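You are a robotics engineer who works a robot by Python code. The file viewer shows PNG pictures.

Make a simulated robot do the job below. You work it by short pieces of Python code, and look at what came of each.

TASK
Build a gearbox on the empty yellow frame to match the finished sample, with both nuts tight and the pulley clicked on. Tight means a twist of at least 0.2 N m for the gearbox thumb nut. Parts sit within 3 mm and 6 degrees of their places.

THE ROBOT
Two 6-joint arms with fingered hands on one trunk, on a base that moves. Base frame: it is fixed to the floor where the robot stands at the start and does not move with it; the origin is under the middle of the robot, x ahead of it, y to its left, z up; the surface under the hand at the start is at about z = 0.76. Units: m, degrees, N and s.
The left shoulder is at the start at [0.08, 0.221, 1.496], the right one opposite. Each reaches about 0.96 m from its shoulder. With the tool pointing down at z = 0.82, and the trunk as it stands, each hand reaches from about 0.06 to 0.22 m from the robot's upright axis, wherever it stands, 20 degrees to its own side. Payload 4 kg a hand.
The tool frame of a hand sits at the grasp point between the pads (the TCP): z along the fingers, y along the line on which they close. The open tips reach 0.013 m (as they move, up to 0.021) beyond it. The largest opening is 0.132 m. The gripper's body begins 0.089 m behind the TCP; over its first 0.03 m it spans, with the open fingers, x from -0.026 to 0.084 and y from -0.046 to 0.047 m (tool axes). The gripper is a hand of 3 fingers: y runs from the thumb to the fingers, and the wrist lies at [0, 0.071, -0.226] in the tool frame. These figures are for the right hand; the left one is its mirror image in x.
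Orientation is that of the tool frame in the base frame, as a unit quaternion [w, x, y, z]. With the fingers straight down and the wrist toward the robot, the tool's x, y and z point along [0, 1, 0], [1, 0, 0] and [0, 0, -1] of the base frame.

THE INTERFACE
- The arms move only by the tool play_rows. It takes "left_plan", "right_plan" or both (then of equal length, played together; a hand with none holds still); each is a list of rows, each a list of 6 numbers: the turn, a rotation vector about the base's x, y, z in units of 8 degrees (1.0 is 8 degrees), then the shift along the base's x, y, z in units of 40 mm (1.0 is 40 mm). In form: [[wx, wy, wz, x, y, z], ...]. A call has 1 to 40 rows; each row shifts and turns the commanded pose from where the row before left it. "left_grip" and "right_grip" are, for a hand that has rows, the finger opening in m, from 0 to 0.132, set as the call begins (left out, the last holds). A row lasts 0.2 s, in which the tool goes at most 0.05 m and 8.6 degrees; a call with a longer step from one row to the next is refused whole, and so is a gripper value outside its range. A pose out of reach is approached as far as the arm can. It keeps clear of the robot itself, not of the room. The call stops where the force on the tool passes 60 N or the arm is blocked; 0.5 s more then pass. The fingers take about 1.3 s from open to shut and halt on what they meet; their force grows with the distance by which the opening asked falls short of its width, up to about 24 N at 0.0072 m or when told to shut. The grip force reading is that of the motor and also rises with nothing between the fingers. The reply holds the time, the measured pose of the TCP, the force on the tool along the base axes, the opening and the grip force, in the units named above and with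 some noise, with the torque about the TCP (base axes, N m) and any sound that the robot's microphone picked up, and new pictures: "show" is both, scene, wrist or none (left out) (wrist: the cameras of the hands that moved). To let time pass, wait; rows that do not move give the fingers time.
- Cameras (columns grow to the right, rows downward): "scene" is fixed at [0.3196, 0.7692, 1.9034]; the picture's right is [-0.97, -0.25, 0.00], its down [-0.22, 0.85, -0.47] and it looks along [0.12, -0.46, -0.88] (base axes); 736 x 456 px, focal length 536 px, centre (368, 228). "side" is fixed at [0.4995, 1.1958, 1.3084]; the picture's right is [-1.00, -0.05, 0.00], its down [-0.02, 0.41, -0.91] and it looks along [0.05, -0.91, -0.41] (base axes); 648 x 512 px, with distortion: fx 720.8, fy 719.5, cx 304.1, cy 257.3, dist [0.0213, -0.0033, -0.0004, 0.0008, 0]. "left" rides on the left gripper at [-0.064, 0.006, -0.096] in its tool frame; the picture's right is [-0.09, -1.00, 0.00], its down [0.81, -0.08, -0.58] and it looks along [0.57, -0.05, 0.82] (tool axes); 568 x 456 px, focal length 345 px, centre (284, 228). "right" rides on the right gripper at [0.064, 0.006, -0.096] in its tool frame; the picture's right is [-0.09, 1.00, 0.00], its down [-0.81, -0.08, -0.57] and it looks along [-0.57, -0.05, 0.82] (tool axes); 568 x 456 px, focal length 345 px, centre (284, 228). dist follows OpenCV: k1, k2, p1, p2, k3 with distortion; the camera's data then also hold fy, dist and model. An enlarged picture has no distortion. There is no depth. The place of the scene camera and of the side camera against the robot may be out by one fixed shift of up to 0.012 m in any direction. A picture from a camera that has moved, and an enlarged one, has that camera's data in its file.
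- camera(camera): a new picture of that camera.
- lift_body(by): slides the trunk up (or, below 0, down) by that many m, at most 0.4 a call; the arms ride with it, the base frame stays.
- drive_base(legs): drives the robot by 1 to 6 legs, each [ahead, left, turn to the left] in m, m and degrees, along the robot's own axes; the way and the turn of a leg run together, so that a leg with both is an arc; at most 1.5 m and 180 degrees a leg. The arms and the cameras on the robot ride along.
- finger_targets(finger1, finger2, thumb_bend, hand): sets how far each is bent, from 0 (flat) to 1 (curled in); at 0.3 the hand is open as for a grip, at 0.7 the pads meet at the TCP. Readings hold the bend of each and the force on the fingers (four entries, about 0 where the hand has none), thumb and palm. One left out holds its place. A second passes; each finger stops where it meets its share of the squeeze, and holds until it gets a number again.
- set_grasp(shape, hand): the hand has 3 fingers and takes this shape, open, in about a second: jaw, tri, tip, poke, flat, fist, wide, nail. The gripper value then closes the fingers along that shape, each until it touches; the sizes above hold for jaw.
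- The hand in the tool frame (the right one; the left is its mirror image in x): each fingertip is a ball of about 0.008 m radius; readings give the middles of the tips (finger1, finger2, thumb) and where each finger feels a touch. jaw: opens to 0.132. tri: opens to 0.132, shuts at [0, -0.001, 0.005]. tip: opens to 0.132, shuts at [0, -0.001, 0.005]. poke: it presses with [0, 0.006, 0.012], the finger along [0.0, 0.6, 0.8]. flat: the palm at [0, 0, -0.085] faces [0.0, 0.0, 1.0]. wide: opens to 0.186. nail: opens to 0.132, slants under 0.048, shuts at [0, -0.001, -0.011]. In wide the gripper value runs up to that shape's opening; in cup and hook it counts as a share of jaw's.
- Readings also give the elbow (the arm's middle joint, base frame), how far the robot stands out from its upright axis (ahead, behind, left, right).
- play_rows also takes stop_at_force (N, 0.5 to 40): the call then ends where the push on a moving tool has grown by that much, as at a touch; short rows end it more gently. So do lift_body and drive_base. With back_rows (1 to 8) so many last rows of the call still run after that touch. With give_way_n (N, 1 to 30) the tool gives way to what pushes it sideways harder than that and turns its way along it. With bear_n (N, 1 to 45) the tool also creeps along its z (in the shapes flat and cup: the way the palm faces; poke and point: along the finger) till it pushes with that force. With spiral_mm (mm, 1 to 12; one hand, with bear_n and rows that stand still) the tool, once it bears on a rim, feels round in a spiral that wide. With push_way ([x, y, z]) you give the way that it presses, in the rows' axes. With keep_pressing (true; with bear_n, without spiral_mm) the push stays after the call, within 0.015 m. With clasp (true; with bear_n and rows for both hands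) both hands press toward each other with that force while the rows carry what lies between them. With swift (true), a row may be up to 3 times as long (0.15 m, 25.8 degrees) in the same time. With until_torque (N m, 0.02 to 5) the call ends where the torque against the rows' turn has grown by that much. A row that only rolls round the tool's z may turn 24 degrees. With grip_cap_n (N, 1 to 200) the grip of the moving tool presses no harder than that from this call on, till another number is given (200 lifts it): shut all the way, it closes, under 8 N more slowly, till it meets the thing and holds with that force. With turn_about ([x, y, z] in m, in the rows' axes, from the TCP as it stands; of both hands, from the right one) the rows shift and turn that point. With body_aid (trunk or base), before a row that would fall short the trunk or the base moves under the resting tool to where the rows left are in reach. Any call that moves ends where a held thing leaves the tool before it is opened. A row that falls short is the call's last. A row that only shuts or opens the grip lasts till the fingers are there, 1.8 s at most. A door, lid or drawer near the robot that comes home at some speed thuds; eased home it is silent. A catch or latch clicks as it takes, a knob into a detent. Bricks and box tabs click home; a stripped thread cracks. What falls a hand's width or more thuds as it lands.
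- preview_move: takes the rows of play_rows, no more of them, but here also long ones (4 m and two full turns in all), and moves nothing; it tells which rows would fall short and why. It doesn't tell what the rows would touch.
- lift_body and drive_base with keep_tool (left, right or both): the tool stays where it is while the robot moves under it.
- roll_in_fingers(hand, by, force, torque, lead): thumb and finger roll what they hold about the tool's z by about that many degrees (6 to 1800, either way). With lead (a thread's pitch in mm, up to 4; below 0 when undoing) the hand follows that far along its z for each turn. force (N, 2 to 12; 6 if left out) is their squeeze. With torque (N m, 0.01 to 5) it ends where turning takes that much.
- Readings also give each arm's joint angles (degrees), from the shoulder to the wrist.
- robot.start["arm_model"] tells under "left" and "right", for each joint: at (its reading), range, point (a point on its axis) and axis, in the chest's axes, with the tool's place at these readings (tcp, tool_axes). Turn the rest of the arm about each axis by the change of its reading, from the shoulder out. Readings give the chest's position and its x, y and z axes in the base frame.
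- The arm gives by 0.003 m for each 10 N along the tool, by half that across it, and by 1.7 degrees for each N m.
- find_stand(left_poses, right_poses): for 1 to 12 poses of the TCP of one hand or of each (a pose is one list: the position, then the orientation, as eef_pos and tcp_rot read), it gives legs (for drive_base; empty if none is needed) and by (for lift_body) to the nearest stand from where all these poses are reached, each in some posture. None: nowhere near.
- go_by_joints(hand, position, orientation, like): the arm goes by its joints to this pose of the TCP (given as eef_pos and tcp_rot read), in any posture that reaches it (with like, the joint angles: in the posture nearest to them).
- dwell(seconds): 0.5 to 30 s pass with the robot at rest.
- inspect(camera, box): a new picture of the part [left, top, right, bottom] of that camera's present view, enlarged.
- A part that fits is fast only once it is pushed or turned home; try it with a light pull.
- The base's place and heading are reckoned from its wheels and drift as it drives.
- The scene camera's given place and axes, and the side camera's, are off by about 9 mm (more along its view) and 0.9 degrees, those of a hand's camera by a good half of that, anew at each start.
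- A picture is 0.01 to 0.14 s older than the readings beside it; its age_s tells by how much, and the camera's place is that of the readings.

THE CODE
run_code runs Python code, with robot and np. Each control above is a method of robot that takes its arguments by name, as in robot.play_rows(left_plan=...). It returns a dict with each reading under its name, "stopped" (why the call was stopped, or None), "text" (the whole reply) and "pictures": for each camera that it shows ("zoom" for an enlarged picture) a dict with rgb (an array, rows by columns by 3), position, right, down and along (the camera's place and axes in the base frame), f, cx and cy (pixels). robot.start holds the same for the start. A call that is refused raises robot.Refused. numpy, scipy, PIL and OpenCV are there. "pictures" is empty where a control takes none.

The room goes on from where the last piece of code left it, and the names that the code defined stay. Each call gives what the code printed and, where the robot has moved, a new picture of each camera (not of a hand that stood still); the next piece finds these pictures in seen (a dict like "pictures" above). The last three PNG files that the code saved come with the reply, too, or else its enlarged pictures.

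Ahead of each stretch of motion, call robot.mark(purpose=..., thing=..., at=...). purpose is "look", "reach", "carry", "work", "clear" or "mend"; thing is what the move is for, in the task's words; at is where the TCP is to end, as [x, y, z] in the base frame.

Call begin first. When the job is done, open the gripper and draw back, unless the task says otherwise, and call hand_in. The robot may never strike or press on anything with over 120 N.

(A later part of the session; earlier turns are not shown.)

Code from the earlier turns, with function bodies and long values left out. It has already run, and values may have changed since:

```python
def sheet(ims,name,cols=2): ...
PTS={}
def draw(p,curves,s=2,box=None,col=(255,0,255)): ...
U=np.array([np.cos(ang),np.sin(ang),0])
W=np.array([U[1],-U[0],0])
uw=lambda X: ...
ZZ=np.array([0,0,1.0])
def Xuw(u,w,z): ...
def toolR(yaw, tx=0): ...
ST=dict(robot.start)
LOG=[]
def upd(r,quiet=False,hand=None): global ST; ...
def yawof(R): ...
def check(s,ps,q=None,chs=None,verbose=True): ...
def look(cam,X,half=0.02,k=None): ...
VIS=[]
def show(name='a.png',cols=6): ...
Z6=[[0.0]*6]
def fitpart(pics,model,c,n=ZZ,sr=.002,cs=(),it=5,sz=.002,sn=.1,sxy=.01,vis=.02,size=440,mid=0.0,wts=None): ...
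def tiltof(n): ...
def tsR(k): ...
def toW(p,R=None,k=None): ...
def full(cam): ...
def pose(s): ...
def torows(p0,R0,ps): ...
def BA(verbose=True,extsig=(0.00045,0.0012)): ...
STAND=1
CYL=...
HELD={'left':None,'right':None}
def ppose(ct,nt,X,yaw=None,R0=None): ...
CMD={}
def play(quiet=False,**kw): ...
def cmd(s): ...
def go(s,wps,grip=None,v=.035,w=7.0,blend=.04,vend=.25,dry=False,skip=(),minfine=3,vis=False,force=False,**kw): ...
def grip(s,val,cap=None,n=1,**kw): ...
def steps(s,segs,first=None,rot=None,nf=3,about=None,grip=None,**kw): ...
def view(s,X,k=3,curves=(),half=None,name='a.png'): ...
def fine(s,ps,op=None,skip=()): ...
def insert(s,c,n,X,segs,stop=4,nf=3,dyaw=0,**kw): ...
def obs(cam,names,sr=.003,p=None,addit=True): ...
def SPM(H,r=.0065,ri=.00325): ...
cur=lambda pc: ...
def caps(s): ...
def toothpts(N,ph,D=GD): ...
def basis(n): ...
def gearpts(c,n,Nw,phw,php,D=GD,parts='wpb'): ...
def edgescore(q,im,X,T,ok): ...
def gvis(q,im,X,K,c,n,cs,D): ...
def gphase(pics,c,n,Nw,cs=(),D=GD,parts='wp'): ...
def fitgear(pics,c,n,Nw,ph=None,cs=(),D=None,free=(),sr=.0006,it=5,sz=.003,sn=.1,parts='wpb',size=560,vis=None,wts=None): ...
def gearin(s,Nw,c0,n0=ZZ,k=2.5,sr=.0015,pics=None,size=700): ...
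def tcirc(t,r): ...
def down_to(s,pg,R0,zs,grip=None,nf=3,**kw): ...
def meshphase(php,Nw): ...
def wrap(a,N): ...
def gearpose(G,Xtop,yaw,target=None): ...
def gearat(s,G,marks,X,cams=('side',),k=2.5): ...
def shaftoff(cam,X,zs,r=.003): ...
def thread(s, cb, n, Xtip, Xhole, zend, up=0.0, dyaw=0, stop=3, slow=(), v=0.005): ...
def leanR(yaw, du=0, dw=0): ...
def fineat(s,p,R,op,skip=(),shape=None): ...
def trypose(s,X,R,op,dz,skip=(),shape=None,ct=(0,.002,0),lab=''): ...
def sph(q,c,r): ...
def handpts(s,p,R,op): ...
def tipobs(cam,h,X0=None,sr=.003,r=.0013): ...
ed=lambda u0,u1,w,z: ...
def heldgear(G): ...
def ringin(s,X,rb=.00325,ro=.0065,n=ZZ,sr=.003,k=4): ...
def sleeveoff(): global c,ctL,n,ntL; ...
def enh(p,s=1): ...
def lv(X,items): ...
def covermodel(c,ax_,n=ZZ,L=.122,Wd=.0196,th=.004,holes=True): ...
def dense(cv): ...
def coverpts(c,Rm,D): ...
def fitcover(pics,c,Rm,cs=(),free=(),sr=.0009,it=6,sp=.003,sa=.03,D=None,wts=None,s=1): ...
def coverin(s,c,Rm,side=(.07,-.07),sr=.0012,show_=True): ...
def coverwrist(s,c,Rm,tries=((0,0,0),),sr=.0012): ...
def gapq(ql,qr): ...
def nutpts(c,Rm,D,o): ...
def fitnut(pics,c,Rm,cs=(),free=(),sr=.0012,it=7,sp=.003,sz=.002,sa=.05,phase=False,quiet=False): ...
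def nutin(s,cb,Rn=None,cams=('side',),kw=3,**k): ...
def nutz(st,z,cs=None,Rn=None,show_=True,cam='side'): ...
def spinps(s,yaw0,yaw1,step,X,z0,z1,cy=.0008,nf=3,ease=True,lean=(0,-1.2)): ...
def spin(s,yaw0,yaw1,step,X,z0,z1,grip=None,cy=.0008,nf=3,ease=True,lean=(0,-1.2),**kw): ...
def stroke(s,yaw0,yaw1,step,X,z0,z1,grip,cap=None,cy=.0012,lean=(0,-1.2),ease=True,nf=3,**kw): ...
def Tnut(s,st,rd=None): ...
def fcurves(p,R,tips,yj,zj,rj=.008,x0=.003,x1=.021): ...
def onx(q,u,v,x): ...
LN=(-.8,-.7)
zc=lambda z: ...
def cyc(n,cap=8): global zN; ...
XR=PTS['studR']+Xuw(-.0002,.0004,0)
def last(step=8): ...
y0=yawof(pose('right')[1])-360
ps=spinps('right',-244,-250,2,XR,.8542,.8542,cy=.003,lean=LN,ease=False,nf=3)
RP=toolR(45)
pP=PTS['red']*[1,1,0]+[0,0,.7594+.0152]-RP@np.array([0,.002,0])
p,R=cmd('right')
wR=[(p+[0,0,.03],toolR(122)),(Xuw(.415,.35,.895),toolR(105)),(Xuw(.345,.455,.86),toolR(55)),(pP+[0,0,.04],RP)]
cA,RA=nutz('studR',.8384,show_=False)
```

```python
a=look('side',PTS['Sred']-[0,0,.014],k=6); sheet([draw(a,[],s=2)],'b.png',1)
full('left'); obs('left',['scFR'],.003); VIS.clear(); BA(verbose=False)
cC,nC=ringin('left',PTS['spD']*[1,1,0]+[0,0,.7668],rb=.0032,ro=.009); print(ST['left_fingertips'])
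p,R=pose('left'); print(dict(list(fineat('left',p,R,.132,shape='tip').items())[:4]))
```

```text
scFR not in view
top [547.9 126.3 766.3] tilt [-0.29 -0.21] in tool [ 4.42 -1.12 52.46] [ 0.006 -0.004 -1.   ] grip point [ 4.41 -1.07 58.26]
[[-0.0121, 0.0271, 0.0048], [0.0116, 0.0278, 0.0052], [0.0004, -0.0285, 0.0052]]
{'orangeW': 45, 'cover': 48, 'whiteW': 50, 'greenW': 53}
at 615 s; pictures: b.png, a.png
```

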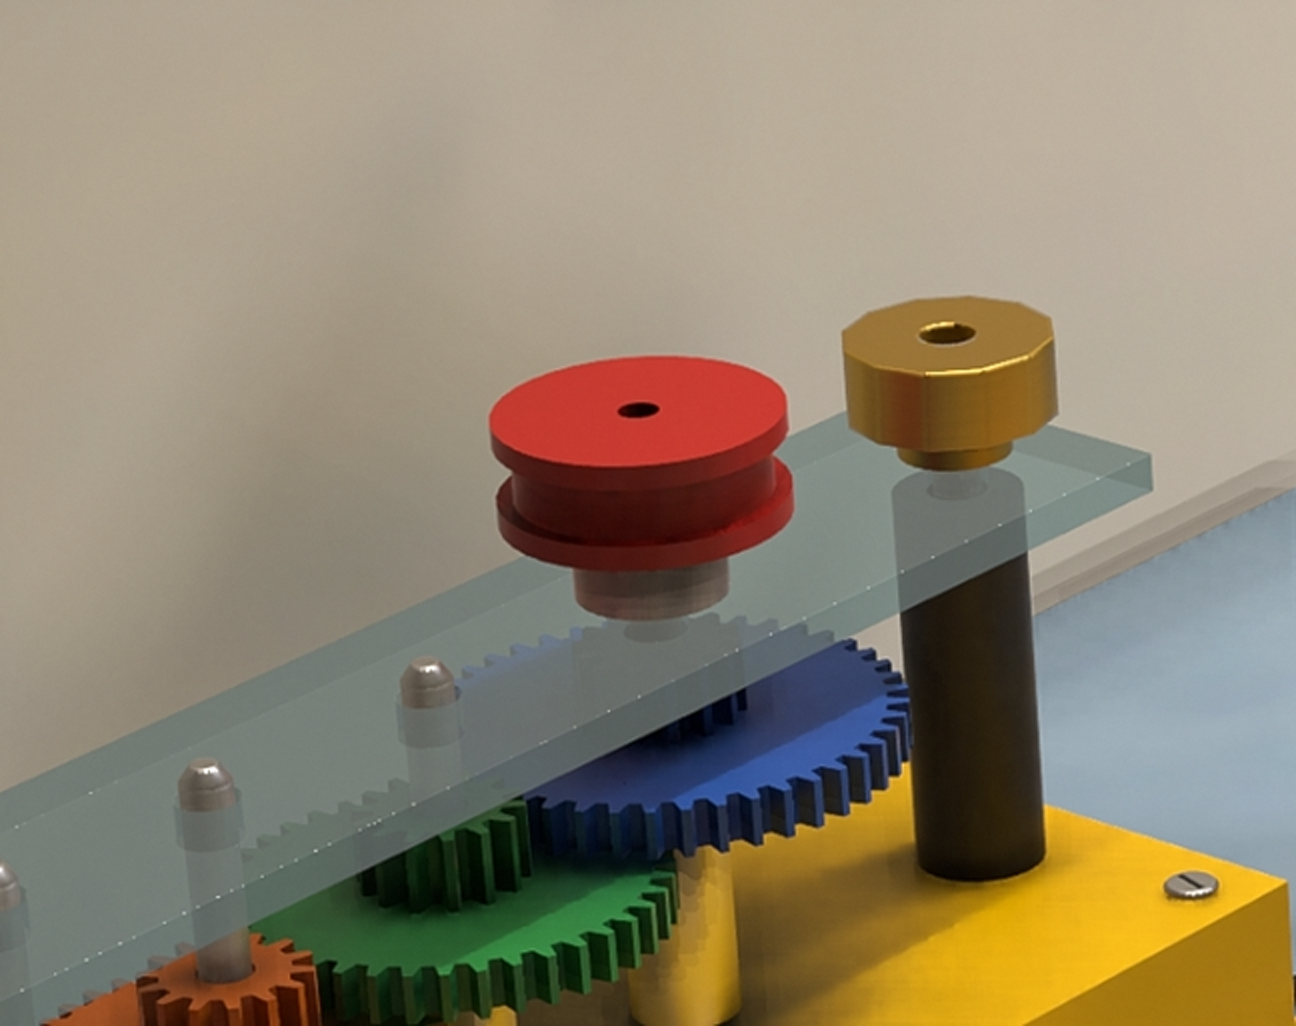

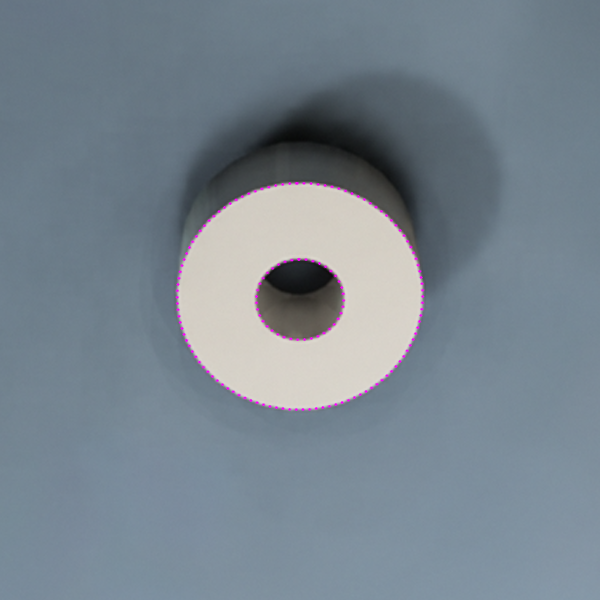

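```python
lastk=None
for L in LOG:
    for s in('left','right'):
        if L.get(s+'_shape')=='nail' and s+'_touch' in L:
            k=(s,round(L[s+'_opening'],3),round(L[s+'_eef_pos'][2],2))
            if k==lastk: continue
            lastk=k; print(L['clock'],s[0],'z %.1f'%(L[s+'_eef_pos'][2]*1e3),'Fz',L[s+'_force'][2],'op',L[s+'_opening'],'tips',(np.array(L[s+'_fingertips'])[:,1:]*1e3).round(1).tolist(),'touch',[(np.array(t)*1e3).round(1).tolist() if t is not None else None for t in L[s+'_touch']],[L[s+'_finger forces'][i] for i in(0,1,4)])
```

```text
127.2 l z 756.9 Fz 1.7 op 0.0016 tips [[9.1, -11.2], [8.7, -11.2], [-9.7, -12.7]] touch [[-6.8, 6.0, -11.2], [6.1, 5.9, -10.3], [-0.7, -2.6, -10.8]] [3.7, 2.7, 5.5]
128.5 l z 781.8 Fz -0.1 op 0.0013 tips [[9.1, -11.2], [8.7, -11.2], [-9.7, -12.7]] touch [[-6.0, 6.1, -11.1], [6.0, 6.5, -10.4], [-1.6, -1.6, -11.6]] [3.7, 2.7, 4.5]
131.2 l z 845.9 Fz 0.0 op 0.0012 tips [[9.1, -11.2], [8.7, -11.2], [-9.7, -12.7]] touch [[-5.8, 6.0, -10.8], [6.8, 6.5, -11.6], [-1.1, -2.2, -11.7]] [3.6, 2.7, 4.1]
132.8 l z 834.2 Fz 0.6 op 0.0012 tips [[9.1, -11.2], [8.7, -11.2], [-9.7, -12.7]] touch [[-6.6, 6.0, -10.5], [5.5, 6.1, -11.1], [-1.6, -2.5, -12.7]] [3.6, 2.8, 4.3]
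135.8 l z 782.4 Fz 1.1 op 0.0012 tips [[9.1, -11.2], [8.7, -11.2], [-9.7, -12.7]] touch [[-5.8, 5.3, -11.0], [5.5, 6.0, -9.2], [-1.1, -1.5, -12.0]] [3.7, 3.4, 4.2]
136.8 l z 784.7 Fz 3.2 op 0.0196 tips [[16.2, -11.3], [16.5, -10.7], [-19.9, -12.7]] touch [None, None, [4.8, -16.8, -1.8]] [0.0, 0.0, 2.8]
172.6 r z 763.5 Fz 4.8 op 0.021 tips [[17.8, -11.1], [17.8, -11.1], [-17.7, -13.2]] touch [None, None, [0.2, -16.1, -3.2]] [0.2, 0.0, 4.7]
173.7 r z 762.0 Fz 4.6 op 0.0088 tips [[12.8, -11.2], [11.0, -11.0], [-11.8, -12.6]] touch [[7.3, 8.1, -4.8], [-6.4, 5.8, -6.5], [-1.4, -7.1, -6.5]] [3.4, 2.1, 6.1]
175.2 r z 791.8 Fz -0.2 op 0.009 tips [[12.8, -11.2], [11.0, -11.0], [-11.8, -12.6]] touch [[7.2, 7.0, -5.8], [-5.7, 6.2, -6.5], [-1.6, -6.0, -9.5]] [2.9, 2.0, 4.6]
183.7 r z 849.7 Fz -0.3 op 0.0079 tips [[11.7, -10.6], [11.0, -11.0], [-11.8, -12.6]] touch [[6.9, 6.8, -7.2], [-6.8, 6.0, -7.0], [0.2, -6.3, -10.0]] [2.6, 2.7, 4.7]
185.2 r z 847.8 Fz -0.3 op 0.0085 tips [[11.7, -10.6], [11.5, -12.5], [-11.8, -12.6]] touch [[7.2, 7.5, -8.2], [-7.0, 6.2, -8.2], [1.1, -4.8, -11.4]] [2.3, 2.5, 4.4]
189.3 r z 799.1 Fz -0.4 op 0.0084 tips [[11.7, -10.6], [11.5, -12.5], [-11.8, -12.6]] touch [[7.1, 7.1, -8.2], [-7.0, 5.1, -9.1], [-0.6, -5.8, -11.6]] [2.6, 2.4, 4.3]
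206.0 l z 762.5 Fz 4.0 op 0.0217 tips [[18.9, -10.7], [18.8, -10.6], [-18.9, -13.4]] touch [None, None, [-1.3, -17.1, -2.1]] [0.1, 0.1, 4.0]
207.5 l z 763.9 Fz 4.5 op 0.0078 tips [[10.6, -10.4], [13.2, -10.9], [-11.7, -13.1]] touch [[-7.1, 6.5, -7.3], [5.9, 8.5, -5.1], [0.7, -6.1, -7.7]] [4.0, 4.8, 6.6]
209.0 l z 797.3 Fz 0.0 op 0.0074 tips [[10.6, -10.4], [12.5, -11.1], [-11.7, -13.1]] touch [[-7.9, 5.5, -8.2], [7.2, 7.4, -5.2], [1.6, -5.1, -10.2]] [3.2, 3.1, 4.7]
213.3 l z 851.4 Fz -0.3 op 0.0068 tips [[10.6, -10.4], [12.0, -9.8], [-12.1, -11.6]] touch [[-7.2, 5.5, -9.5], [6.9, 7.4, -6.9], [1.1, -5.4, -10.4]] [2.1, 2.3, 3.2]
216.9 l z 806.9 Fz 1.5 op 0.0067 tips [[11.6, -9.3], [12.0, -9.8], [-12.1, -11.6]] touch [[-7.1, 7.0, -8.4], [7.3, 7.2, -7.2], [-0.3, -6.2, -10.1]] [1.9, 2.6, 3.4]
218.6 l z 806.0 Fz -0.8 op 0.022 tips [[17.6, -12.6], [16.3, -12.4], [-18.9, -12.8]] touch [None, None, [-2.2, -17.9, -3.4]] [0.1, 0.2, 2.0]
316.1 r z 764.0 Fz 5.8 op 0.0204 tips [[18.1, -10.7], [17.5, -11.2], [-17.9, -12.5]] touch [None, None, [0.4, -16.8, -1.7]] [0.0, 0.1, 6.3]
317.6 r z 763.3 Fz 4.0 op 0.0079 tips [[13.0, -11.2], [11.7, -11.0], [-10.5, -12.7]] touch [[7.4, 8.2, -4.9], [-7.1, 6.9, -8.4], [0.5, -6.6, -8.0]] [4.8, 2.7, 7.6]
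319.1 r z 845.2 Fz -0.1 op 0.0069 tips [[13.0, -10.2], [11.7, -11.0], [-10.5, -12.7]] touch [[6.5, 7.9, -6.5], [-7.5, 6.0, -8.2], [-1.4, -5.7, -9.5]] [3.2, 2.9, 5.2]
329.7 r z 813.8 Fz 0.6 op 0.0074 tips [[13.0, -11.0], [11.7, -11.0], [-10.5, -12.7]] touch [[6.5, 8.2, -5.5], [-6.6, 6.1, -8.8], [0.4, -5.5, -11.5]] [3.3, 2.8, 4.8]
339.4 r z 764.4 Fz 6.1 op 0.0209 tips [[18.1, -11.0], [17.3, -12.0], [-18.8, -13.7]] touch [None, None, [-0.6, -17.5, -1.5]] [0.0, 0.0, 5.8]
340.7 r z 764.6 Fz 3.7 op 0.0089 tips [[14.4, -10.8], [10.9, -10.7], [-11.2, -13.2]] touch [[7.9, 10.5, -6.4], [-6.2, 9.4, -10.7], [1.1, -6.0, -8.7]] [4.9, 2.6, 6.3]
342.2 r z 784.1 Fz 0.2 op 0.0087 tips [[13.0, -10.4], [10.9, -10.7], [-11.2, -13.2]] touch [[6.2, 8.9, -7.8], [-6.5, 7.7, -10.0], [1.0, -5.4, -11.7]] [3.1, 2.5, 4.5]
346.2 r z 867.0 Fz 0.3 op 0.0082 tips [[13.0, -10.4], [10.9, -10.7], [-11.2, -13.2]] touch [[5.6, 8.7, -9.5], [-6.1, 8.7, -10.6], [2.0, -5.4, -10.3]] [2.8, 2.2, 3.5]
350.9 r z 820.4 Fz -0.6 op 0.0083 tips [[13.0, -10.4], [9.9, -10.9], [-11.2, -13.2]] touch [[5.5, 9.2, -7.9], [-6.0, 8.3, -10.0], [1.2, -4.9, -11.1]] [3.4, 3.0, 3.9]
352.8 r z 820.2 Fz 1.9 op 0.0236 tips [[18.3, -10.7], [19.0, -11.8], [-20.5, -12.7]] touch [None, [-11.9, 18.2, -3.3], [-4.6, -17.8, -2.2]] [0.2, 0.3, 0.8]
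at 615 s; pictures: none, as the robot has not moved
```

```python
RC=toolR(9); pC=cC*[1,1,0]+[0,0,.7594+.0015]-RC@np.array([0,.0022,0])
robot.mark(purpose='reach',thing='collar',at=[float(x) for x in pC])
upd(robot.set_grasp(shape='nail',hand='left'),hand='left'); CMD.pop('left',None)
down_to('left',pC,RC,[3,6,10,12,10,8,5,3,2],grip=.024,nf=4,stop_at_force=3)
cC2,nC=ringin('left',cC,rb=.0032,ro=.009); print(ST['left_fingertips']); view('left',cC-[0,0,.003],k=3,name='b.png')
```

```text
t=615.7 l uwz [552.3 124.2 818.4] yaw 8.5 tilt [ 0.06 -0.5 ] F [-0.1  0.4  0.5] T [-0.04 -0.   -0.01] op 0.1317 g 0.1 ff [0.1, 0.0, 0.0, 0.0, 0.0, 0.0] stop: None
t=618.8 l uwz [548.9 128.5 763. ] yaw 8.8 tilt [-0.34  0.08] F [0.4 0.3 0. ] T [ 0.01 -0.03 -0.01] op 0.024 g 0.1 ff [0.0, 0.1, 0.0, 0.0, 0.0, 0.1] stop: None
    left joints allow a turn about the tool's z of: [20.0, -310.0]
   meas-cmd [0.7 0.1 2.1]
top [548.7 126.4 767.2] tilt [-0.24 -0.17] in tool [-0.07  2.37 -4.11] [-0.002  0.004 -1.   ] grip point [-0.03  2.37  1.69]
[[-0.0121, 0.0192, -0.0108], [0.012, 0.0186, -0.0106], [0.0005, -0.0203, -0.0119]]
at 619 s; pictures: scene, left, side, a.png, b.png
```

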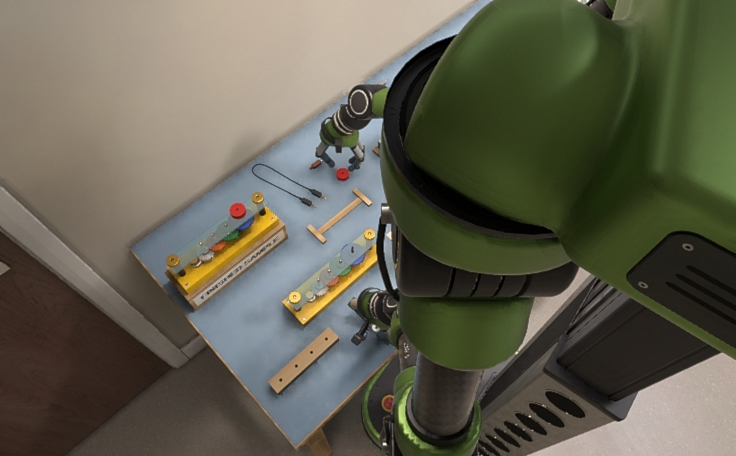

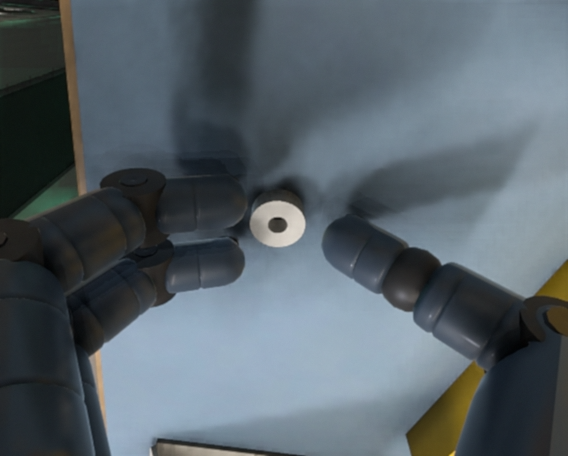

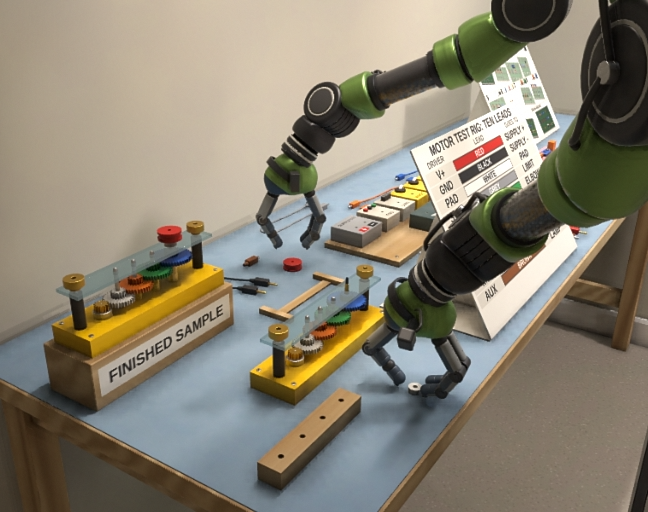

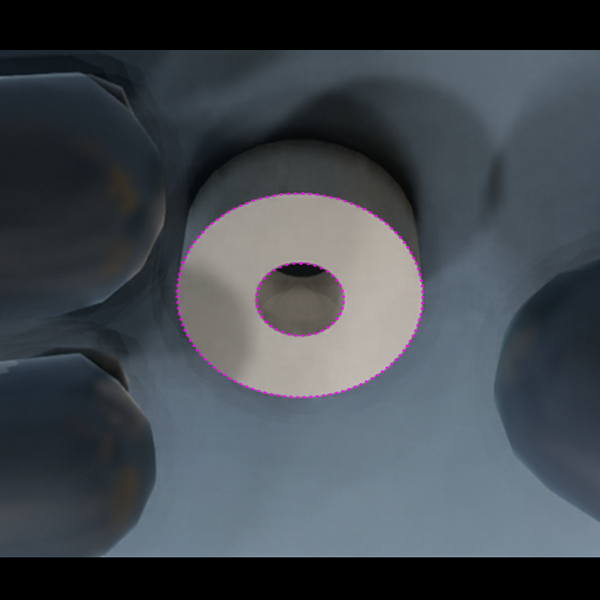

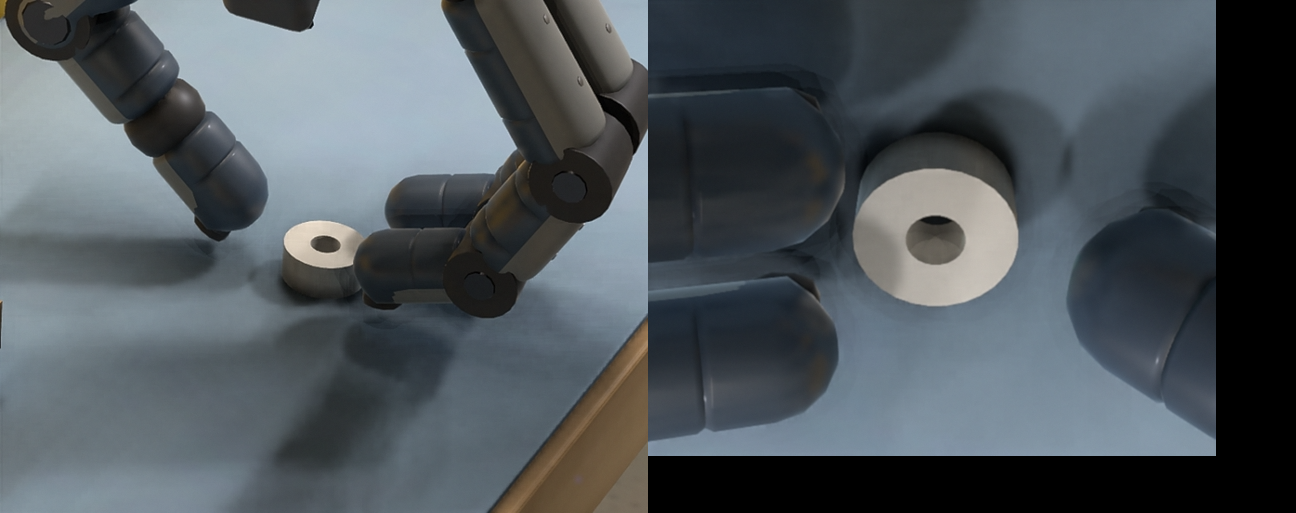

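```python
play(left_plan=Z6*5,bear_n=5.5); print(ST['left_fingertips'])
play(left_plan=Z6*2,left_grip=0.,grip_cap_n=5,bear_n=5.5); print(ST['left_fingertips']); full('left')
cC2,nC=ringin('left',cC2,rb=.0032,ro=.009); view('left',cC-[0,0,.003],k=3,name='b.png')
```

```text
t=620.0 l uwz [549.6 127.9 756.7] yaw 8.9 tilt [-0.4  -0.07] F [1.6 1.  6.1] T [-0.04 -0.01  0.04] op 0.0245 g 0.0 ff [0.0, 0.0, 0.0, 0.1, 6.0, 0.1] stop: None
    left_mean force: [0.44, 0.3, 1.56] | left_touch: [-, -, [0.0028, -0.0195, -0.002]] | right_mean force: [0.24, -0.11, 0.21] | left joints allow a turn about the tool's z of: [20.0, -310.0]
[[-0.0121, 0.0192, -0.0108], [0.012, 0.0186, -0.0106], [0.0002, -0.0202, -0.0138]]
t=621.4 l uwz [547.3 128.1 756.5] yaw 8.8 tilt [-0.4  -0.07] F [-0.5  1.1  4.4] T [ 0.   -0.01 -0.01] op 0.0091 g 4.5 ff [2.1, 2.8, 0.1, 0.1, 6.4, 0.1] stop: None
    left_mean force: [1.64, -0.74, 5.04] | left_touch: [[-0.0068, 0.0054, -0.0075], [0.0069, 0.0068, -0.0068], [-0.0006, -0.0084, -0.008]] | right_mean force: [-0.02, -0.25, -0.12] | left joints allow a turn about the tool's z of: [20.0, -310.0]
[[-0.0124, 0.0115, -0.0109], [0.0121, 0.0118, -0.011], [-0.0002, -0.0147, -0.0131]]
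top [547.8 127.  766.9] tilt [-0.64 -0.97] in tool [ 0.07  1.59 -9.99] [ 0.002  0.016 -1.   ] grip point [ 0.11  1.61 -4.19]
at 621 s; pictures: scene, left, side, a.png, b.png
```

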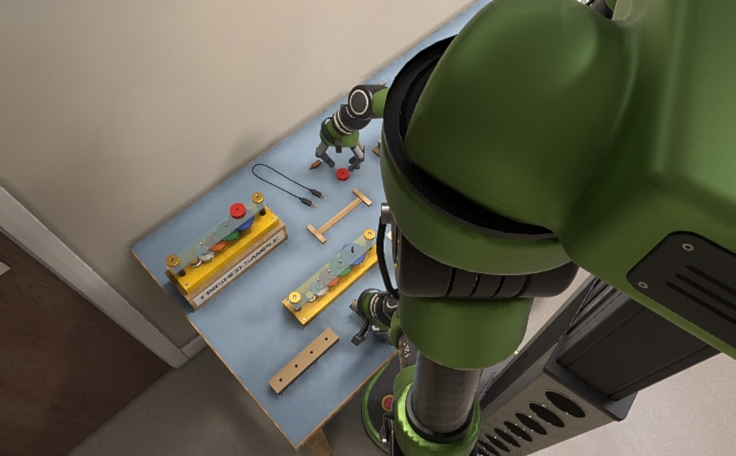

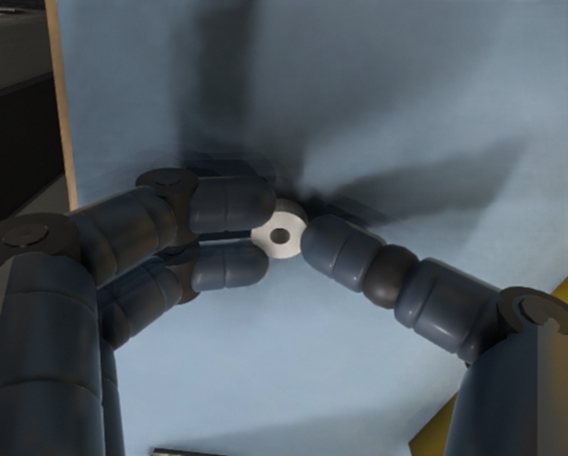

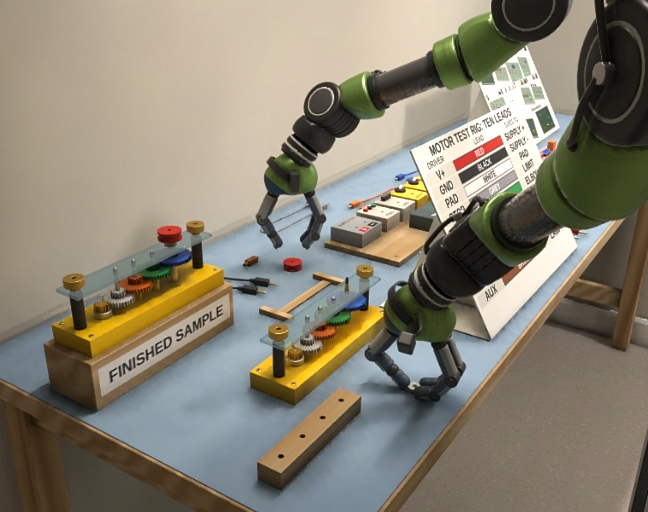

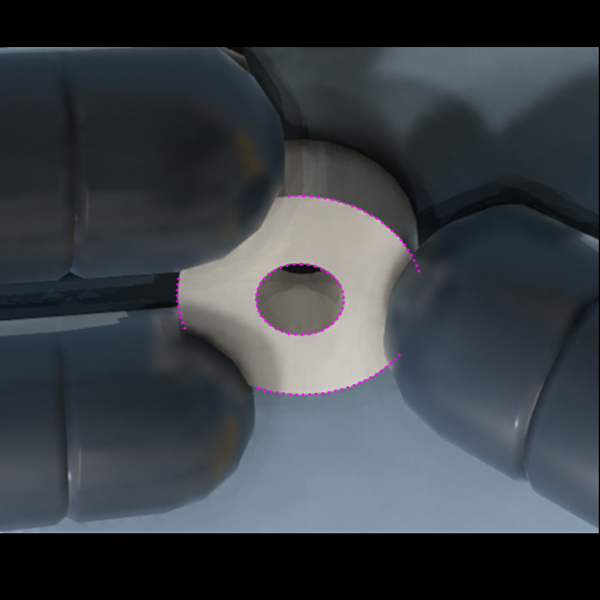

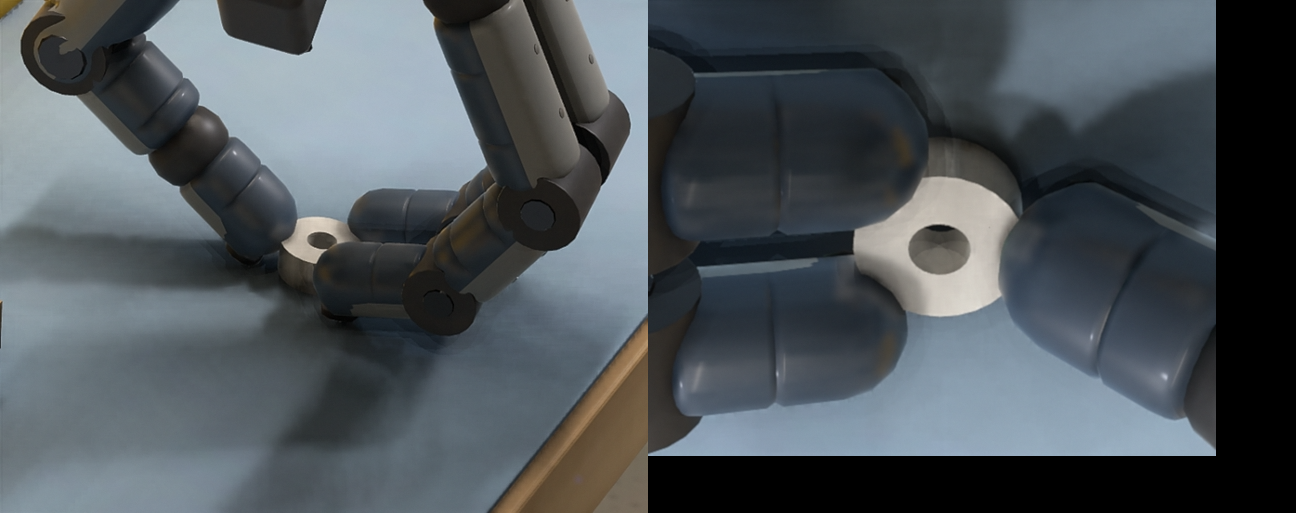

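```python
robot.mark(purpose='carry',thing='collar',at=[float(x) for x in PTS['h4']*[1,1,0]+[0,0,.837]])
steps('left',[(4,1),(8,1)]); print(ST['left_fingertips'])
p,R=pose('left'); cC2,nC=ringin('left',p+R@np.array([0,.0016,-.010]),rb=.0032,ro=.009); view('left',cC2-[0,0,.003],k=3,name='b.png')
```

```text
t=622.3 l uwz [549.  126.6 767.8] yaw 8.8 tilt [-0.34  0.08] F [ 0.3 -0.2 -0.5] T [ 0.03 -0.02 -0.01] op 0.0089 g 5.1 ff [2.3, 3.1, 0.0, 0.0, 4.7, 0.1] stop: None
    left_touch: [[-0.0072, 0.0058, -0.0075], [0.0067, 0.0059, -0.0056], [-0.0004, -0.0075, -0.0114]] | left joints allow a turn about the tool's z of: [20.0, -310.0]
   meas-cmd [ 1.7 -1.5 -0.7]
[[-0.0124, 0.0115, -0.0109], [0.0121, 0.0118, -0.011], [-0.0004, -0.0139, -0.0133]]
top [549.3 125.2 778. ] tilt [-0.78 -3.82] in tool [ 0.13  2.08 -9.93] [-0.003  0.068 -0.998] grip point [ 0.17  2.08 -4.13]
at 622 s; pictures: scene, left, side, a.png, b.png
```

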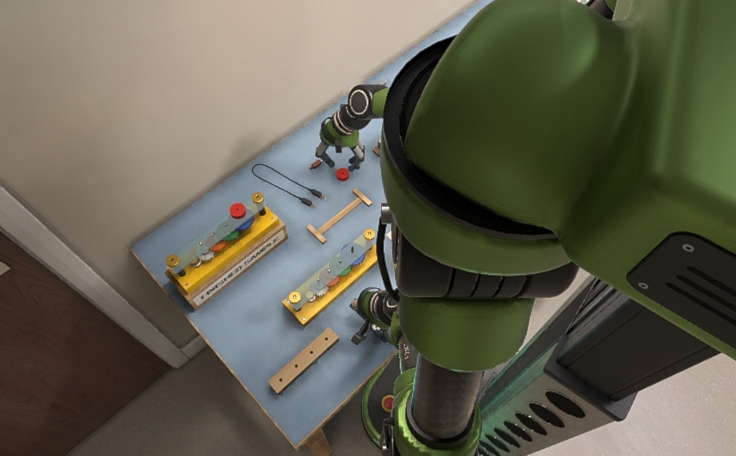

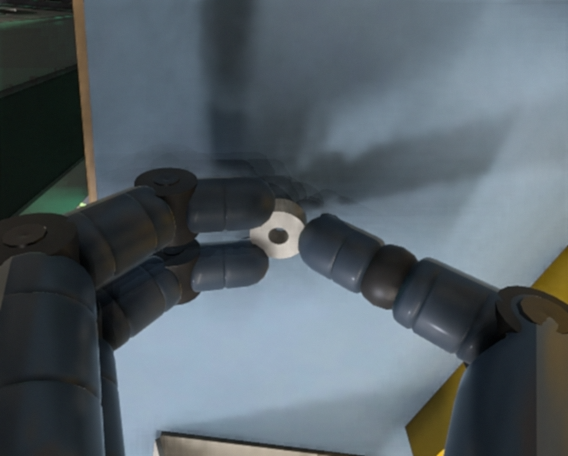

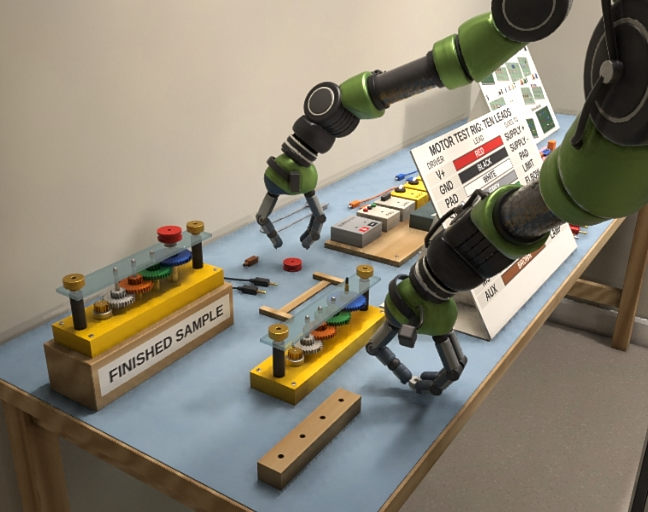

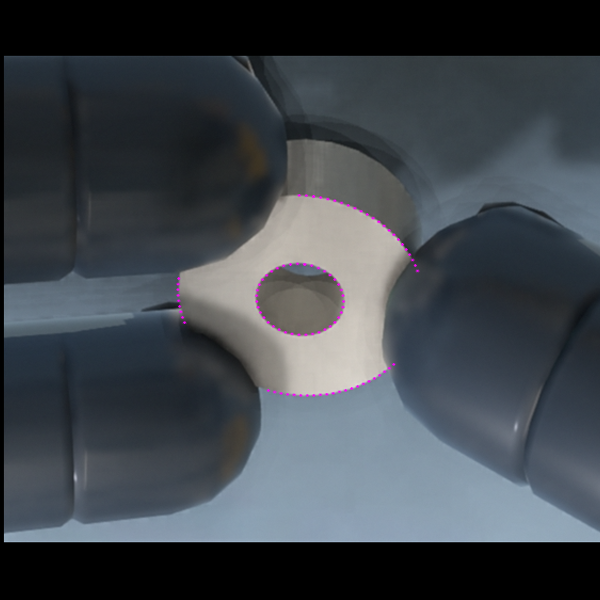

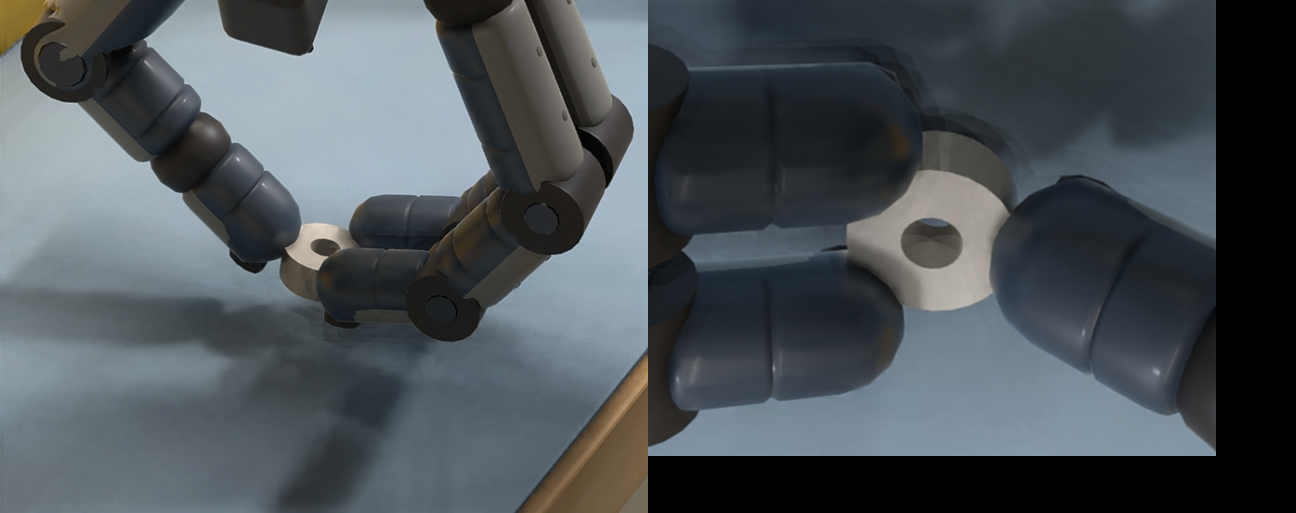

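```python
p,R=pose('left'); ntC=R.T@nC; ctC=R.T@(cC2-.0074*nC-p); HELD['left']=[(ctC+.0037*ntC,.009)]
TIP=PTS['h4']*[1,1,0]+[0,0,.8573]
pH,RH=ppose(ctC,ntC,TIP+[0,0,.0045],3)
p,R=cmd('left'); wL=[(p+[0,0,.04],R),(Xuw(.52,.185,.868),RH),(pH+Xuw(.004,-.02,.014),RH),(pH,RH)]
go('left',wL,v=.028,blend=.03,minfine=-3)
p,R=pose('left'); obs('left',['scFR','scBR'],.003); show('b.png'); BA(verbose=False)
cC2,nC=ringin('left',p+R@(ctC+.0074*ntC),rb=.0032,ro=.009); print(ST['left_fingertips']); view('left',cC2-[0,0,.008],k=3,name='b.png')
```

```text
left 11 rows; unreachable [] clear {'sign': (0.064, 10), 'sample': (0.138, 10), 'wall': (0.359, 10), 'col': (0.042, 8)} 
   q end [ -39.   -9.    0.   85.  -25.  -48. -135.] J4min 81 J6 -50..-41 |J7|max 135
   near (mm,row): {'h4s': (-1, 10), 'cover': (19, 10), 'nutR': (24, 10), 'blueP': (25, 10), 'h3s': (29, 10)}
t=625.0 l uwz [483.6 273.2 861.1] yaw 3.1 tilt [0.47 4.38] F [-0.2 -0.3 -0.9] T [ 0.   -0.01  0.02] op 0.0087 g 5.1 ff [2.7, 2.7, 0.0, 0.0, 4.3, 0.0] stop: None
    left_touch: [[-0.0078, 0.0051, -0.0052], [0.0072, 0.0062, -0.0062], [0.0001, -0.0064, -0.01]] | left joints allow a turn about the tool's z of: [20.0, -320.0]
   meas-cmd [ 1.6 -1.9  2. ]
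   miss [ 1.8 -0.3  1.6] q [-39.8, -9.1, 0.0, 86.3, -24.9, -48.9, -134.9]
scFR not in view
scBR not in view
top [483.8 273.6 870.8] tilt [-0.03  1.77] in tool [-0.09  1.82 -9.9 ] [ 0.006  0.045 -0.999] grip point [-0.12  1.38 -4.12]
[[-0.0124, 0.0115, -0.0109], [0.0121, 0.0118, -0.011], [-0.0001, -0.0154, -0.0122]]
at 625 s; pictures: scene, left, side, a.png, b.png
```

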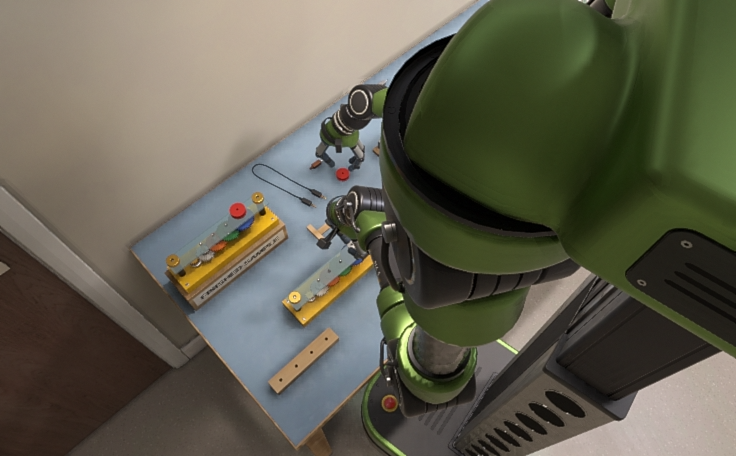

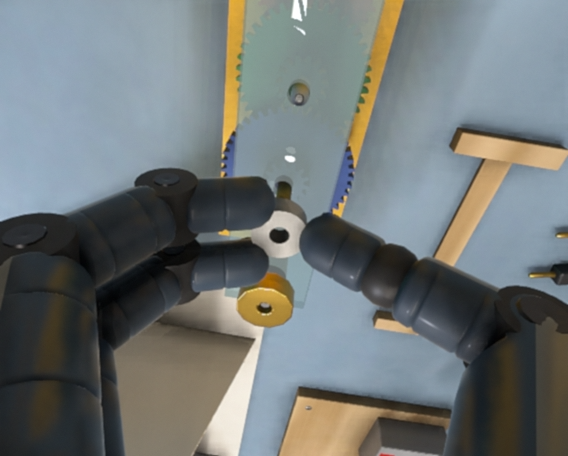

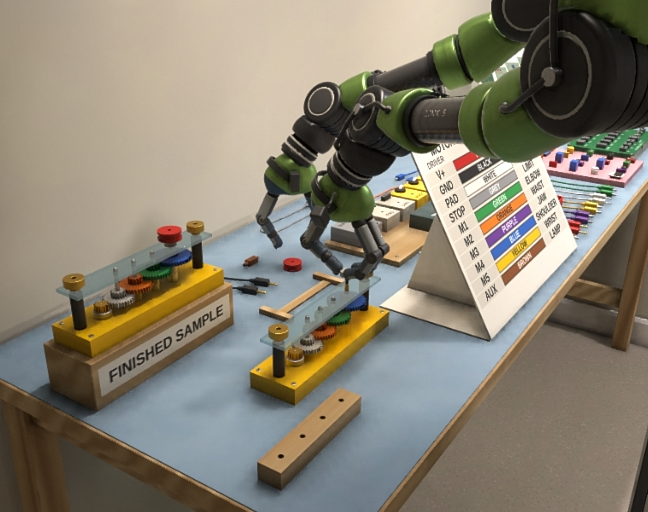

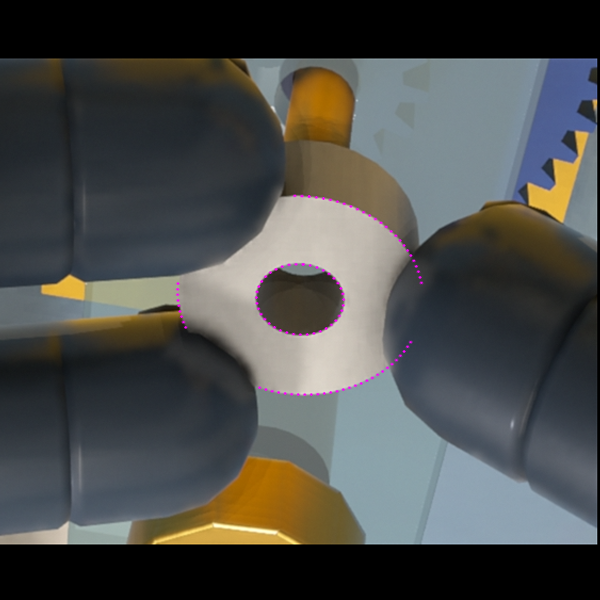

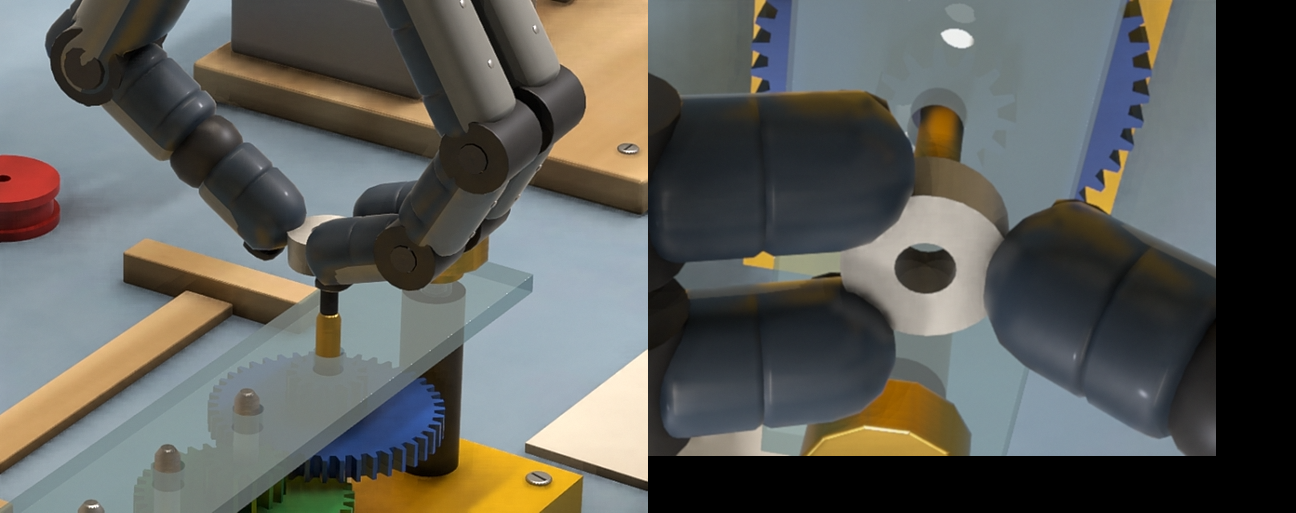

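```python
cR,_,_=fitnut([look('left',PTS['studR']*[1,1,0]+[0,0,.847],k=4)],PTS['studR']*[1,1,0]+[0,0,.83835],RA,cs=caps('left'),sz=.0001,sa=.003); print('nutR seen minus true',(uw(cR-PTS['studR'])*1e3).round(2)[:2])
g1,o1,_=shaftoff('side',PTS['h4'],[.840,.843]); g1b,o1b,_=shaftoff('side',PTS['h4'],[.849,.852],r=.0022)
g2,o2,_=shaftoff('left',PTS['h4'],[.840,.842])
p,R=pose('left'); cb=cC2-.0074*nC; pics=[look('side',cb+.004*ZZ,k=6),look('left',cb+.004*ZZ,k=4)]
c_,n_=fitpart(pics,SPM(.0074,.009,.0032),cb,nC,sr=.0008,cs=[(a_,b_,r-.0004) for a_,b_,r in caps('left')],vis=.018,mid=.004,it=6,size=560,sz=.001,sn=.05); show(cols=3)
print('bottom vs h4',(uw(c_-PTS['h4'])*1e3).round(2),'tilt',tiltof(n_),'in tool',(R.T@(c_-p)*1e3).round(2),(R.T@n_).round(3),'wrist only',(uw(cb-PTS['h4'])*1e3).round(2))
```

```text
nut bottom [429.42 273.28 838.38] tilt [-0.05 -0.09] phase 15.9 [0.07] 65 {}
nutR seen minus true [-0.39 -0.42]
lateral dir [-0.51 -0.86  0.  ] offs [0.05 0.25]
lateral dir [-0.51 -0.86  0.  ] offs [0.2  0.15]
lateral dir [-0.03 -1.    0.  ] offs [0.45 0.4 ]
bottom vs h4 [ 1.   -0.11 78.09] tilt [1.29 1.57] in tool [ 0.94  1.35 -1.17] [-0.017  0.047 -0.999] wrist only [ 2.09 -0.21 79.42]
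at 625 s; pictures: a.png
```

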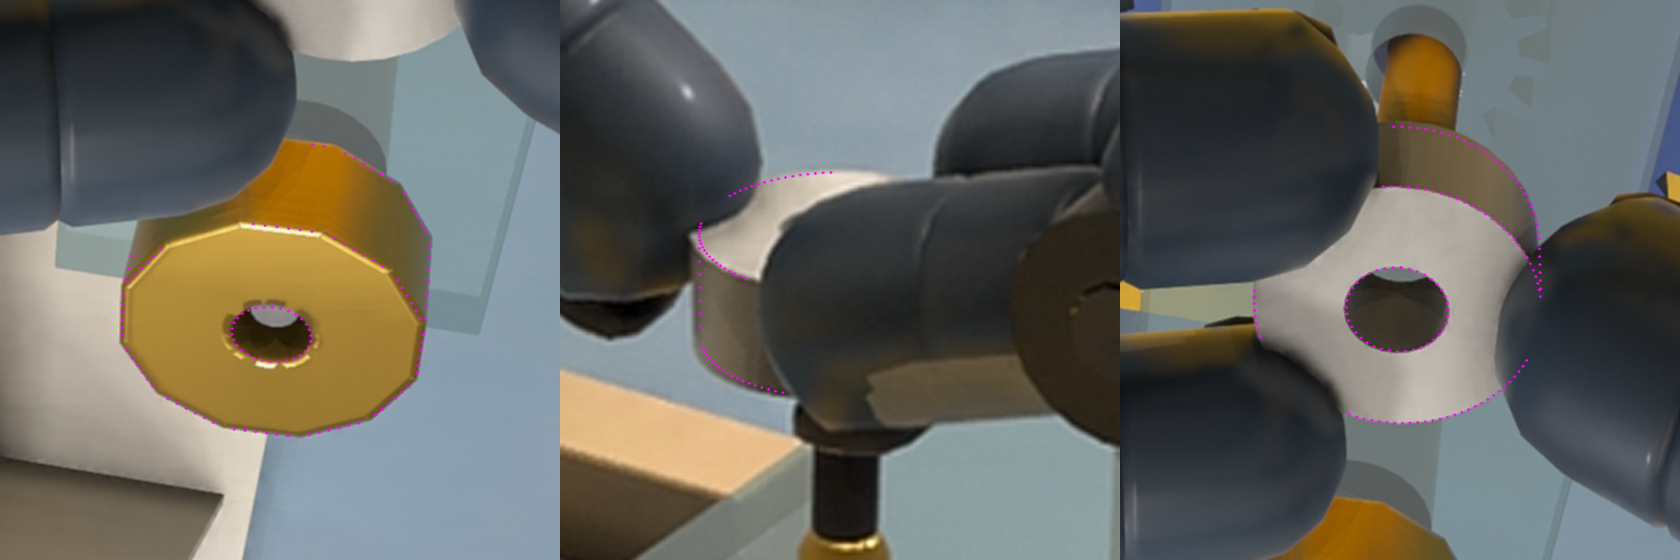

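```python
cb=PTS['h4']*[1,1,0]+Xuw(.0019,.0001,.8630); nb=ZZ+np.radians(.5)*U+np.radians(1.6)*W; nb/=np.linalg.norm(nb); XT=PTS['h4']+Xuw(-.00015,-.0001,0)
insert('left',cb,nb,XT,[(-3,3),(-10,5)],stop=2,nf=3)
p,R=pose('left'); cR,_,_=fitnut([look('left',PTS['studR']*[1,1,0]+[0,0,.847],k=4)],PTS['studR']*[1,1,0]+[0,0,.83835],RA,cs=caps('left'),sz=.0001,sa=.003); VIS.clear(); print('nutR seen minus true',(uw(cR-PTS['studR'])*1e3).round(2)[:2])
cC2,nC=ringin('left',p+R@np.array([0,.0018,-.0099]),rb=.0032,ro=.009); print((uw(cC2-.0074*nC-PTS['h4'])*1e3).round(2)); view('left',cC2-[0,0,.008],k=3,name='b.png')
```

```text
t=627.0 l uwz [480.3 275.8 845.7] yaw 3.4 tilt [0.06 2.74] F [0.5 0.  0.1] T [ 0.01 -0.01 -0.01] op 0.0087 g 4.5 ff [2.5, 2.6, 0.0, 0.0, 4.2, 0.1] stop: None
    left_touch: [[-0.007, 0.0057, -0.0063], [0.007, 0.0058, -0.0057], [-0.0001, -0.0074, -0.0098]] | left joints allow a turn about the tool's z of: [20.0, -320.0]
   meas-cmd [-1.3  2.8 -2.4]
   part end vs place [-0.6  1.4 63.8]
nut bottom [429.87 274.05 837.81] tilt [-0.09 -0.07] phase 16.5 [0.04] 97 {}
nutR seen minus true [0.06 0.35]
top [481.1 274.7 855.5] tilt [-0.61  0.83] in tool [-0.09  1.73 -9.85] [ 0.01   0.034 -0.999] grip point [-0.08  1.45 -4.05]
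[-0.58  0.96 64.14]
at 627 s; pictures: scene, left, side, a.png, b.png
```

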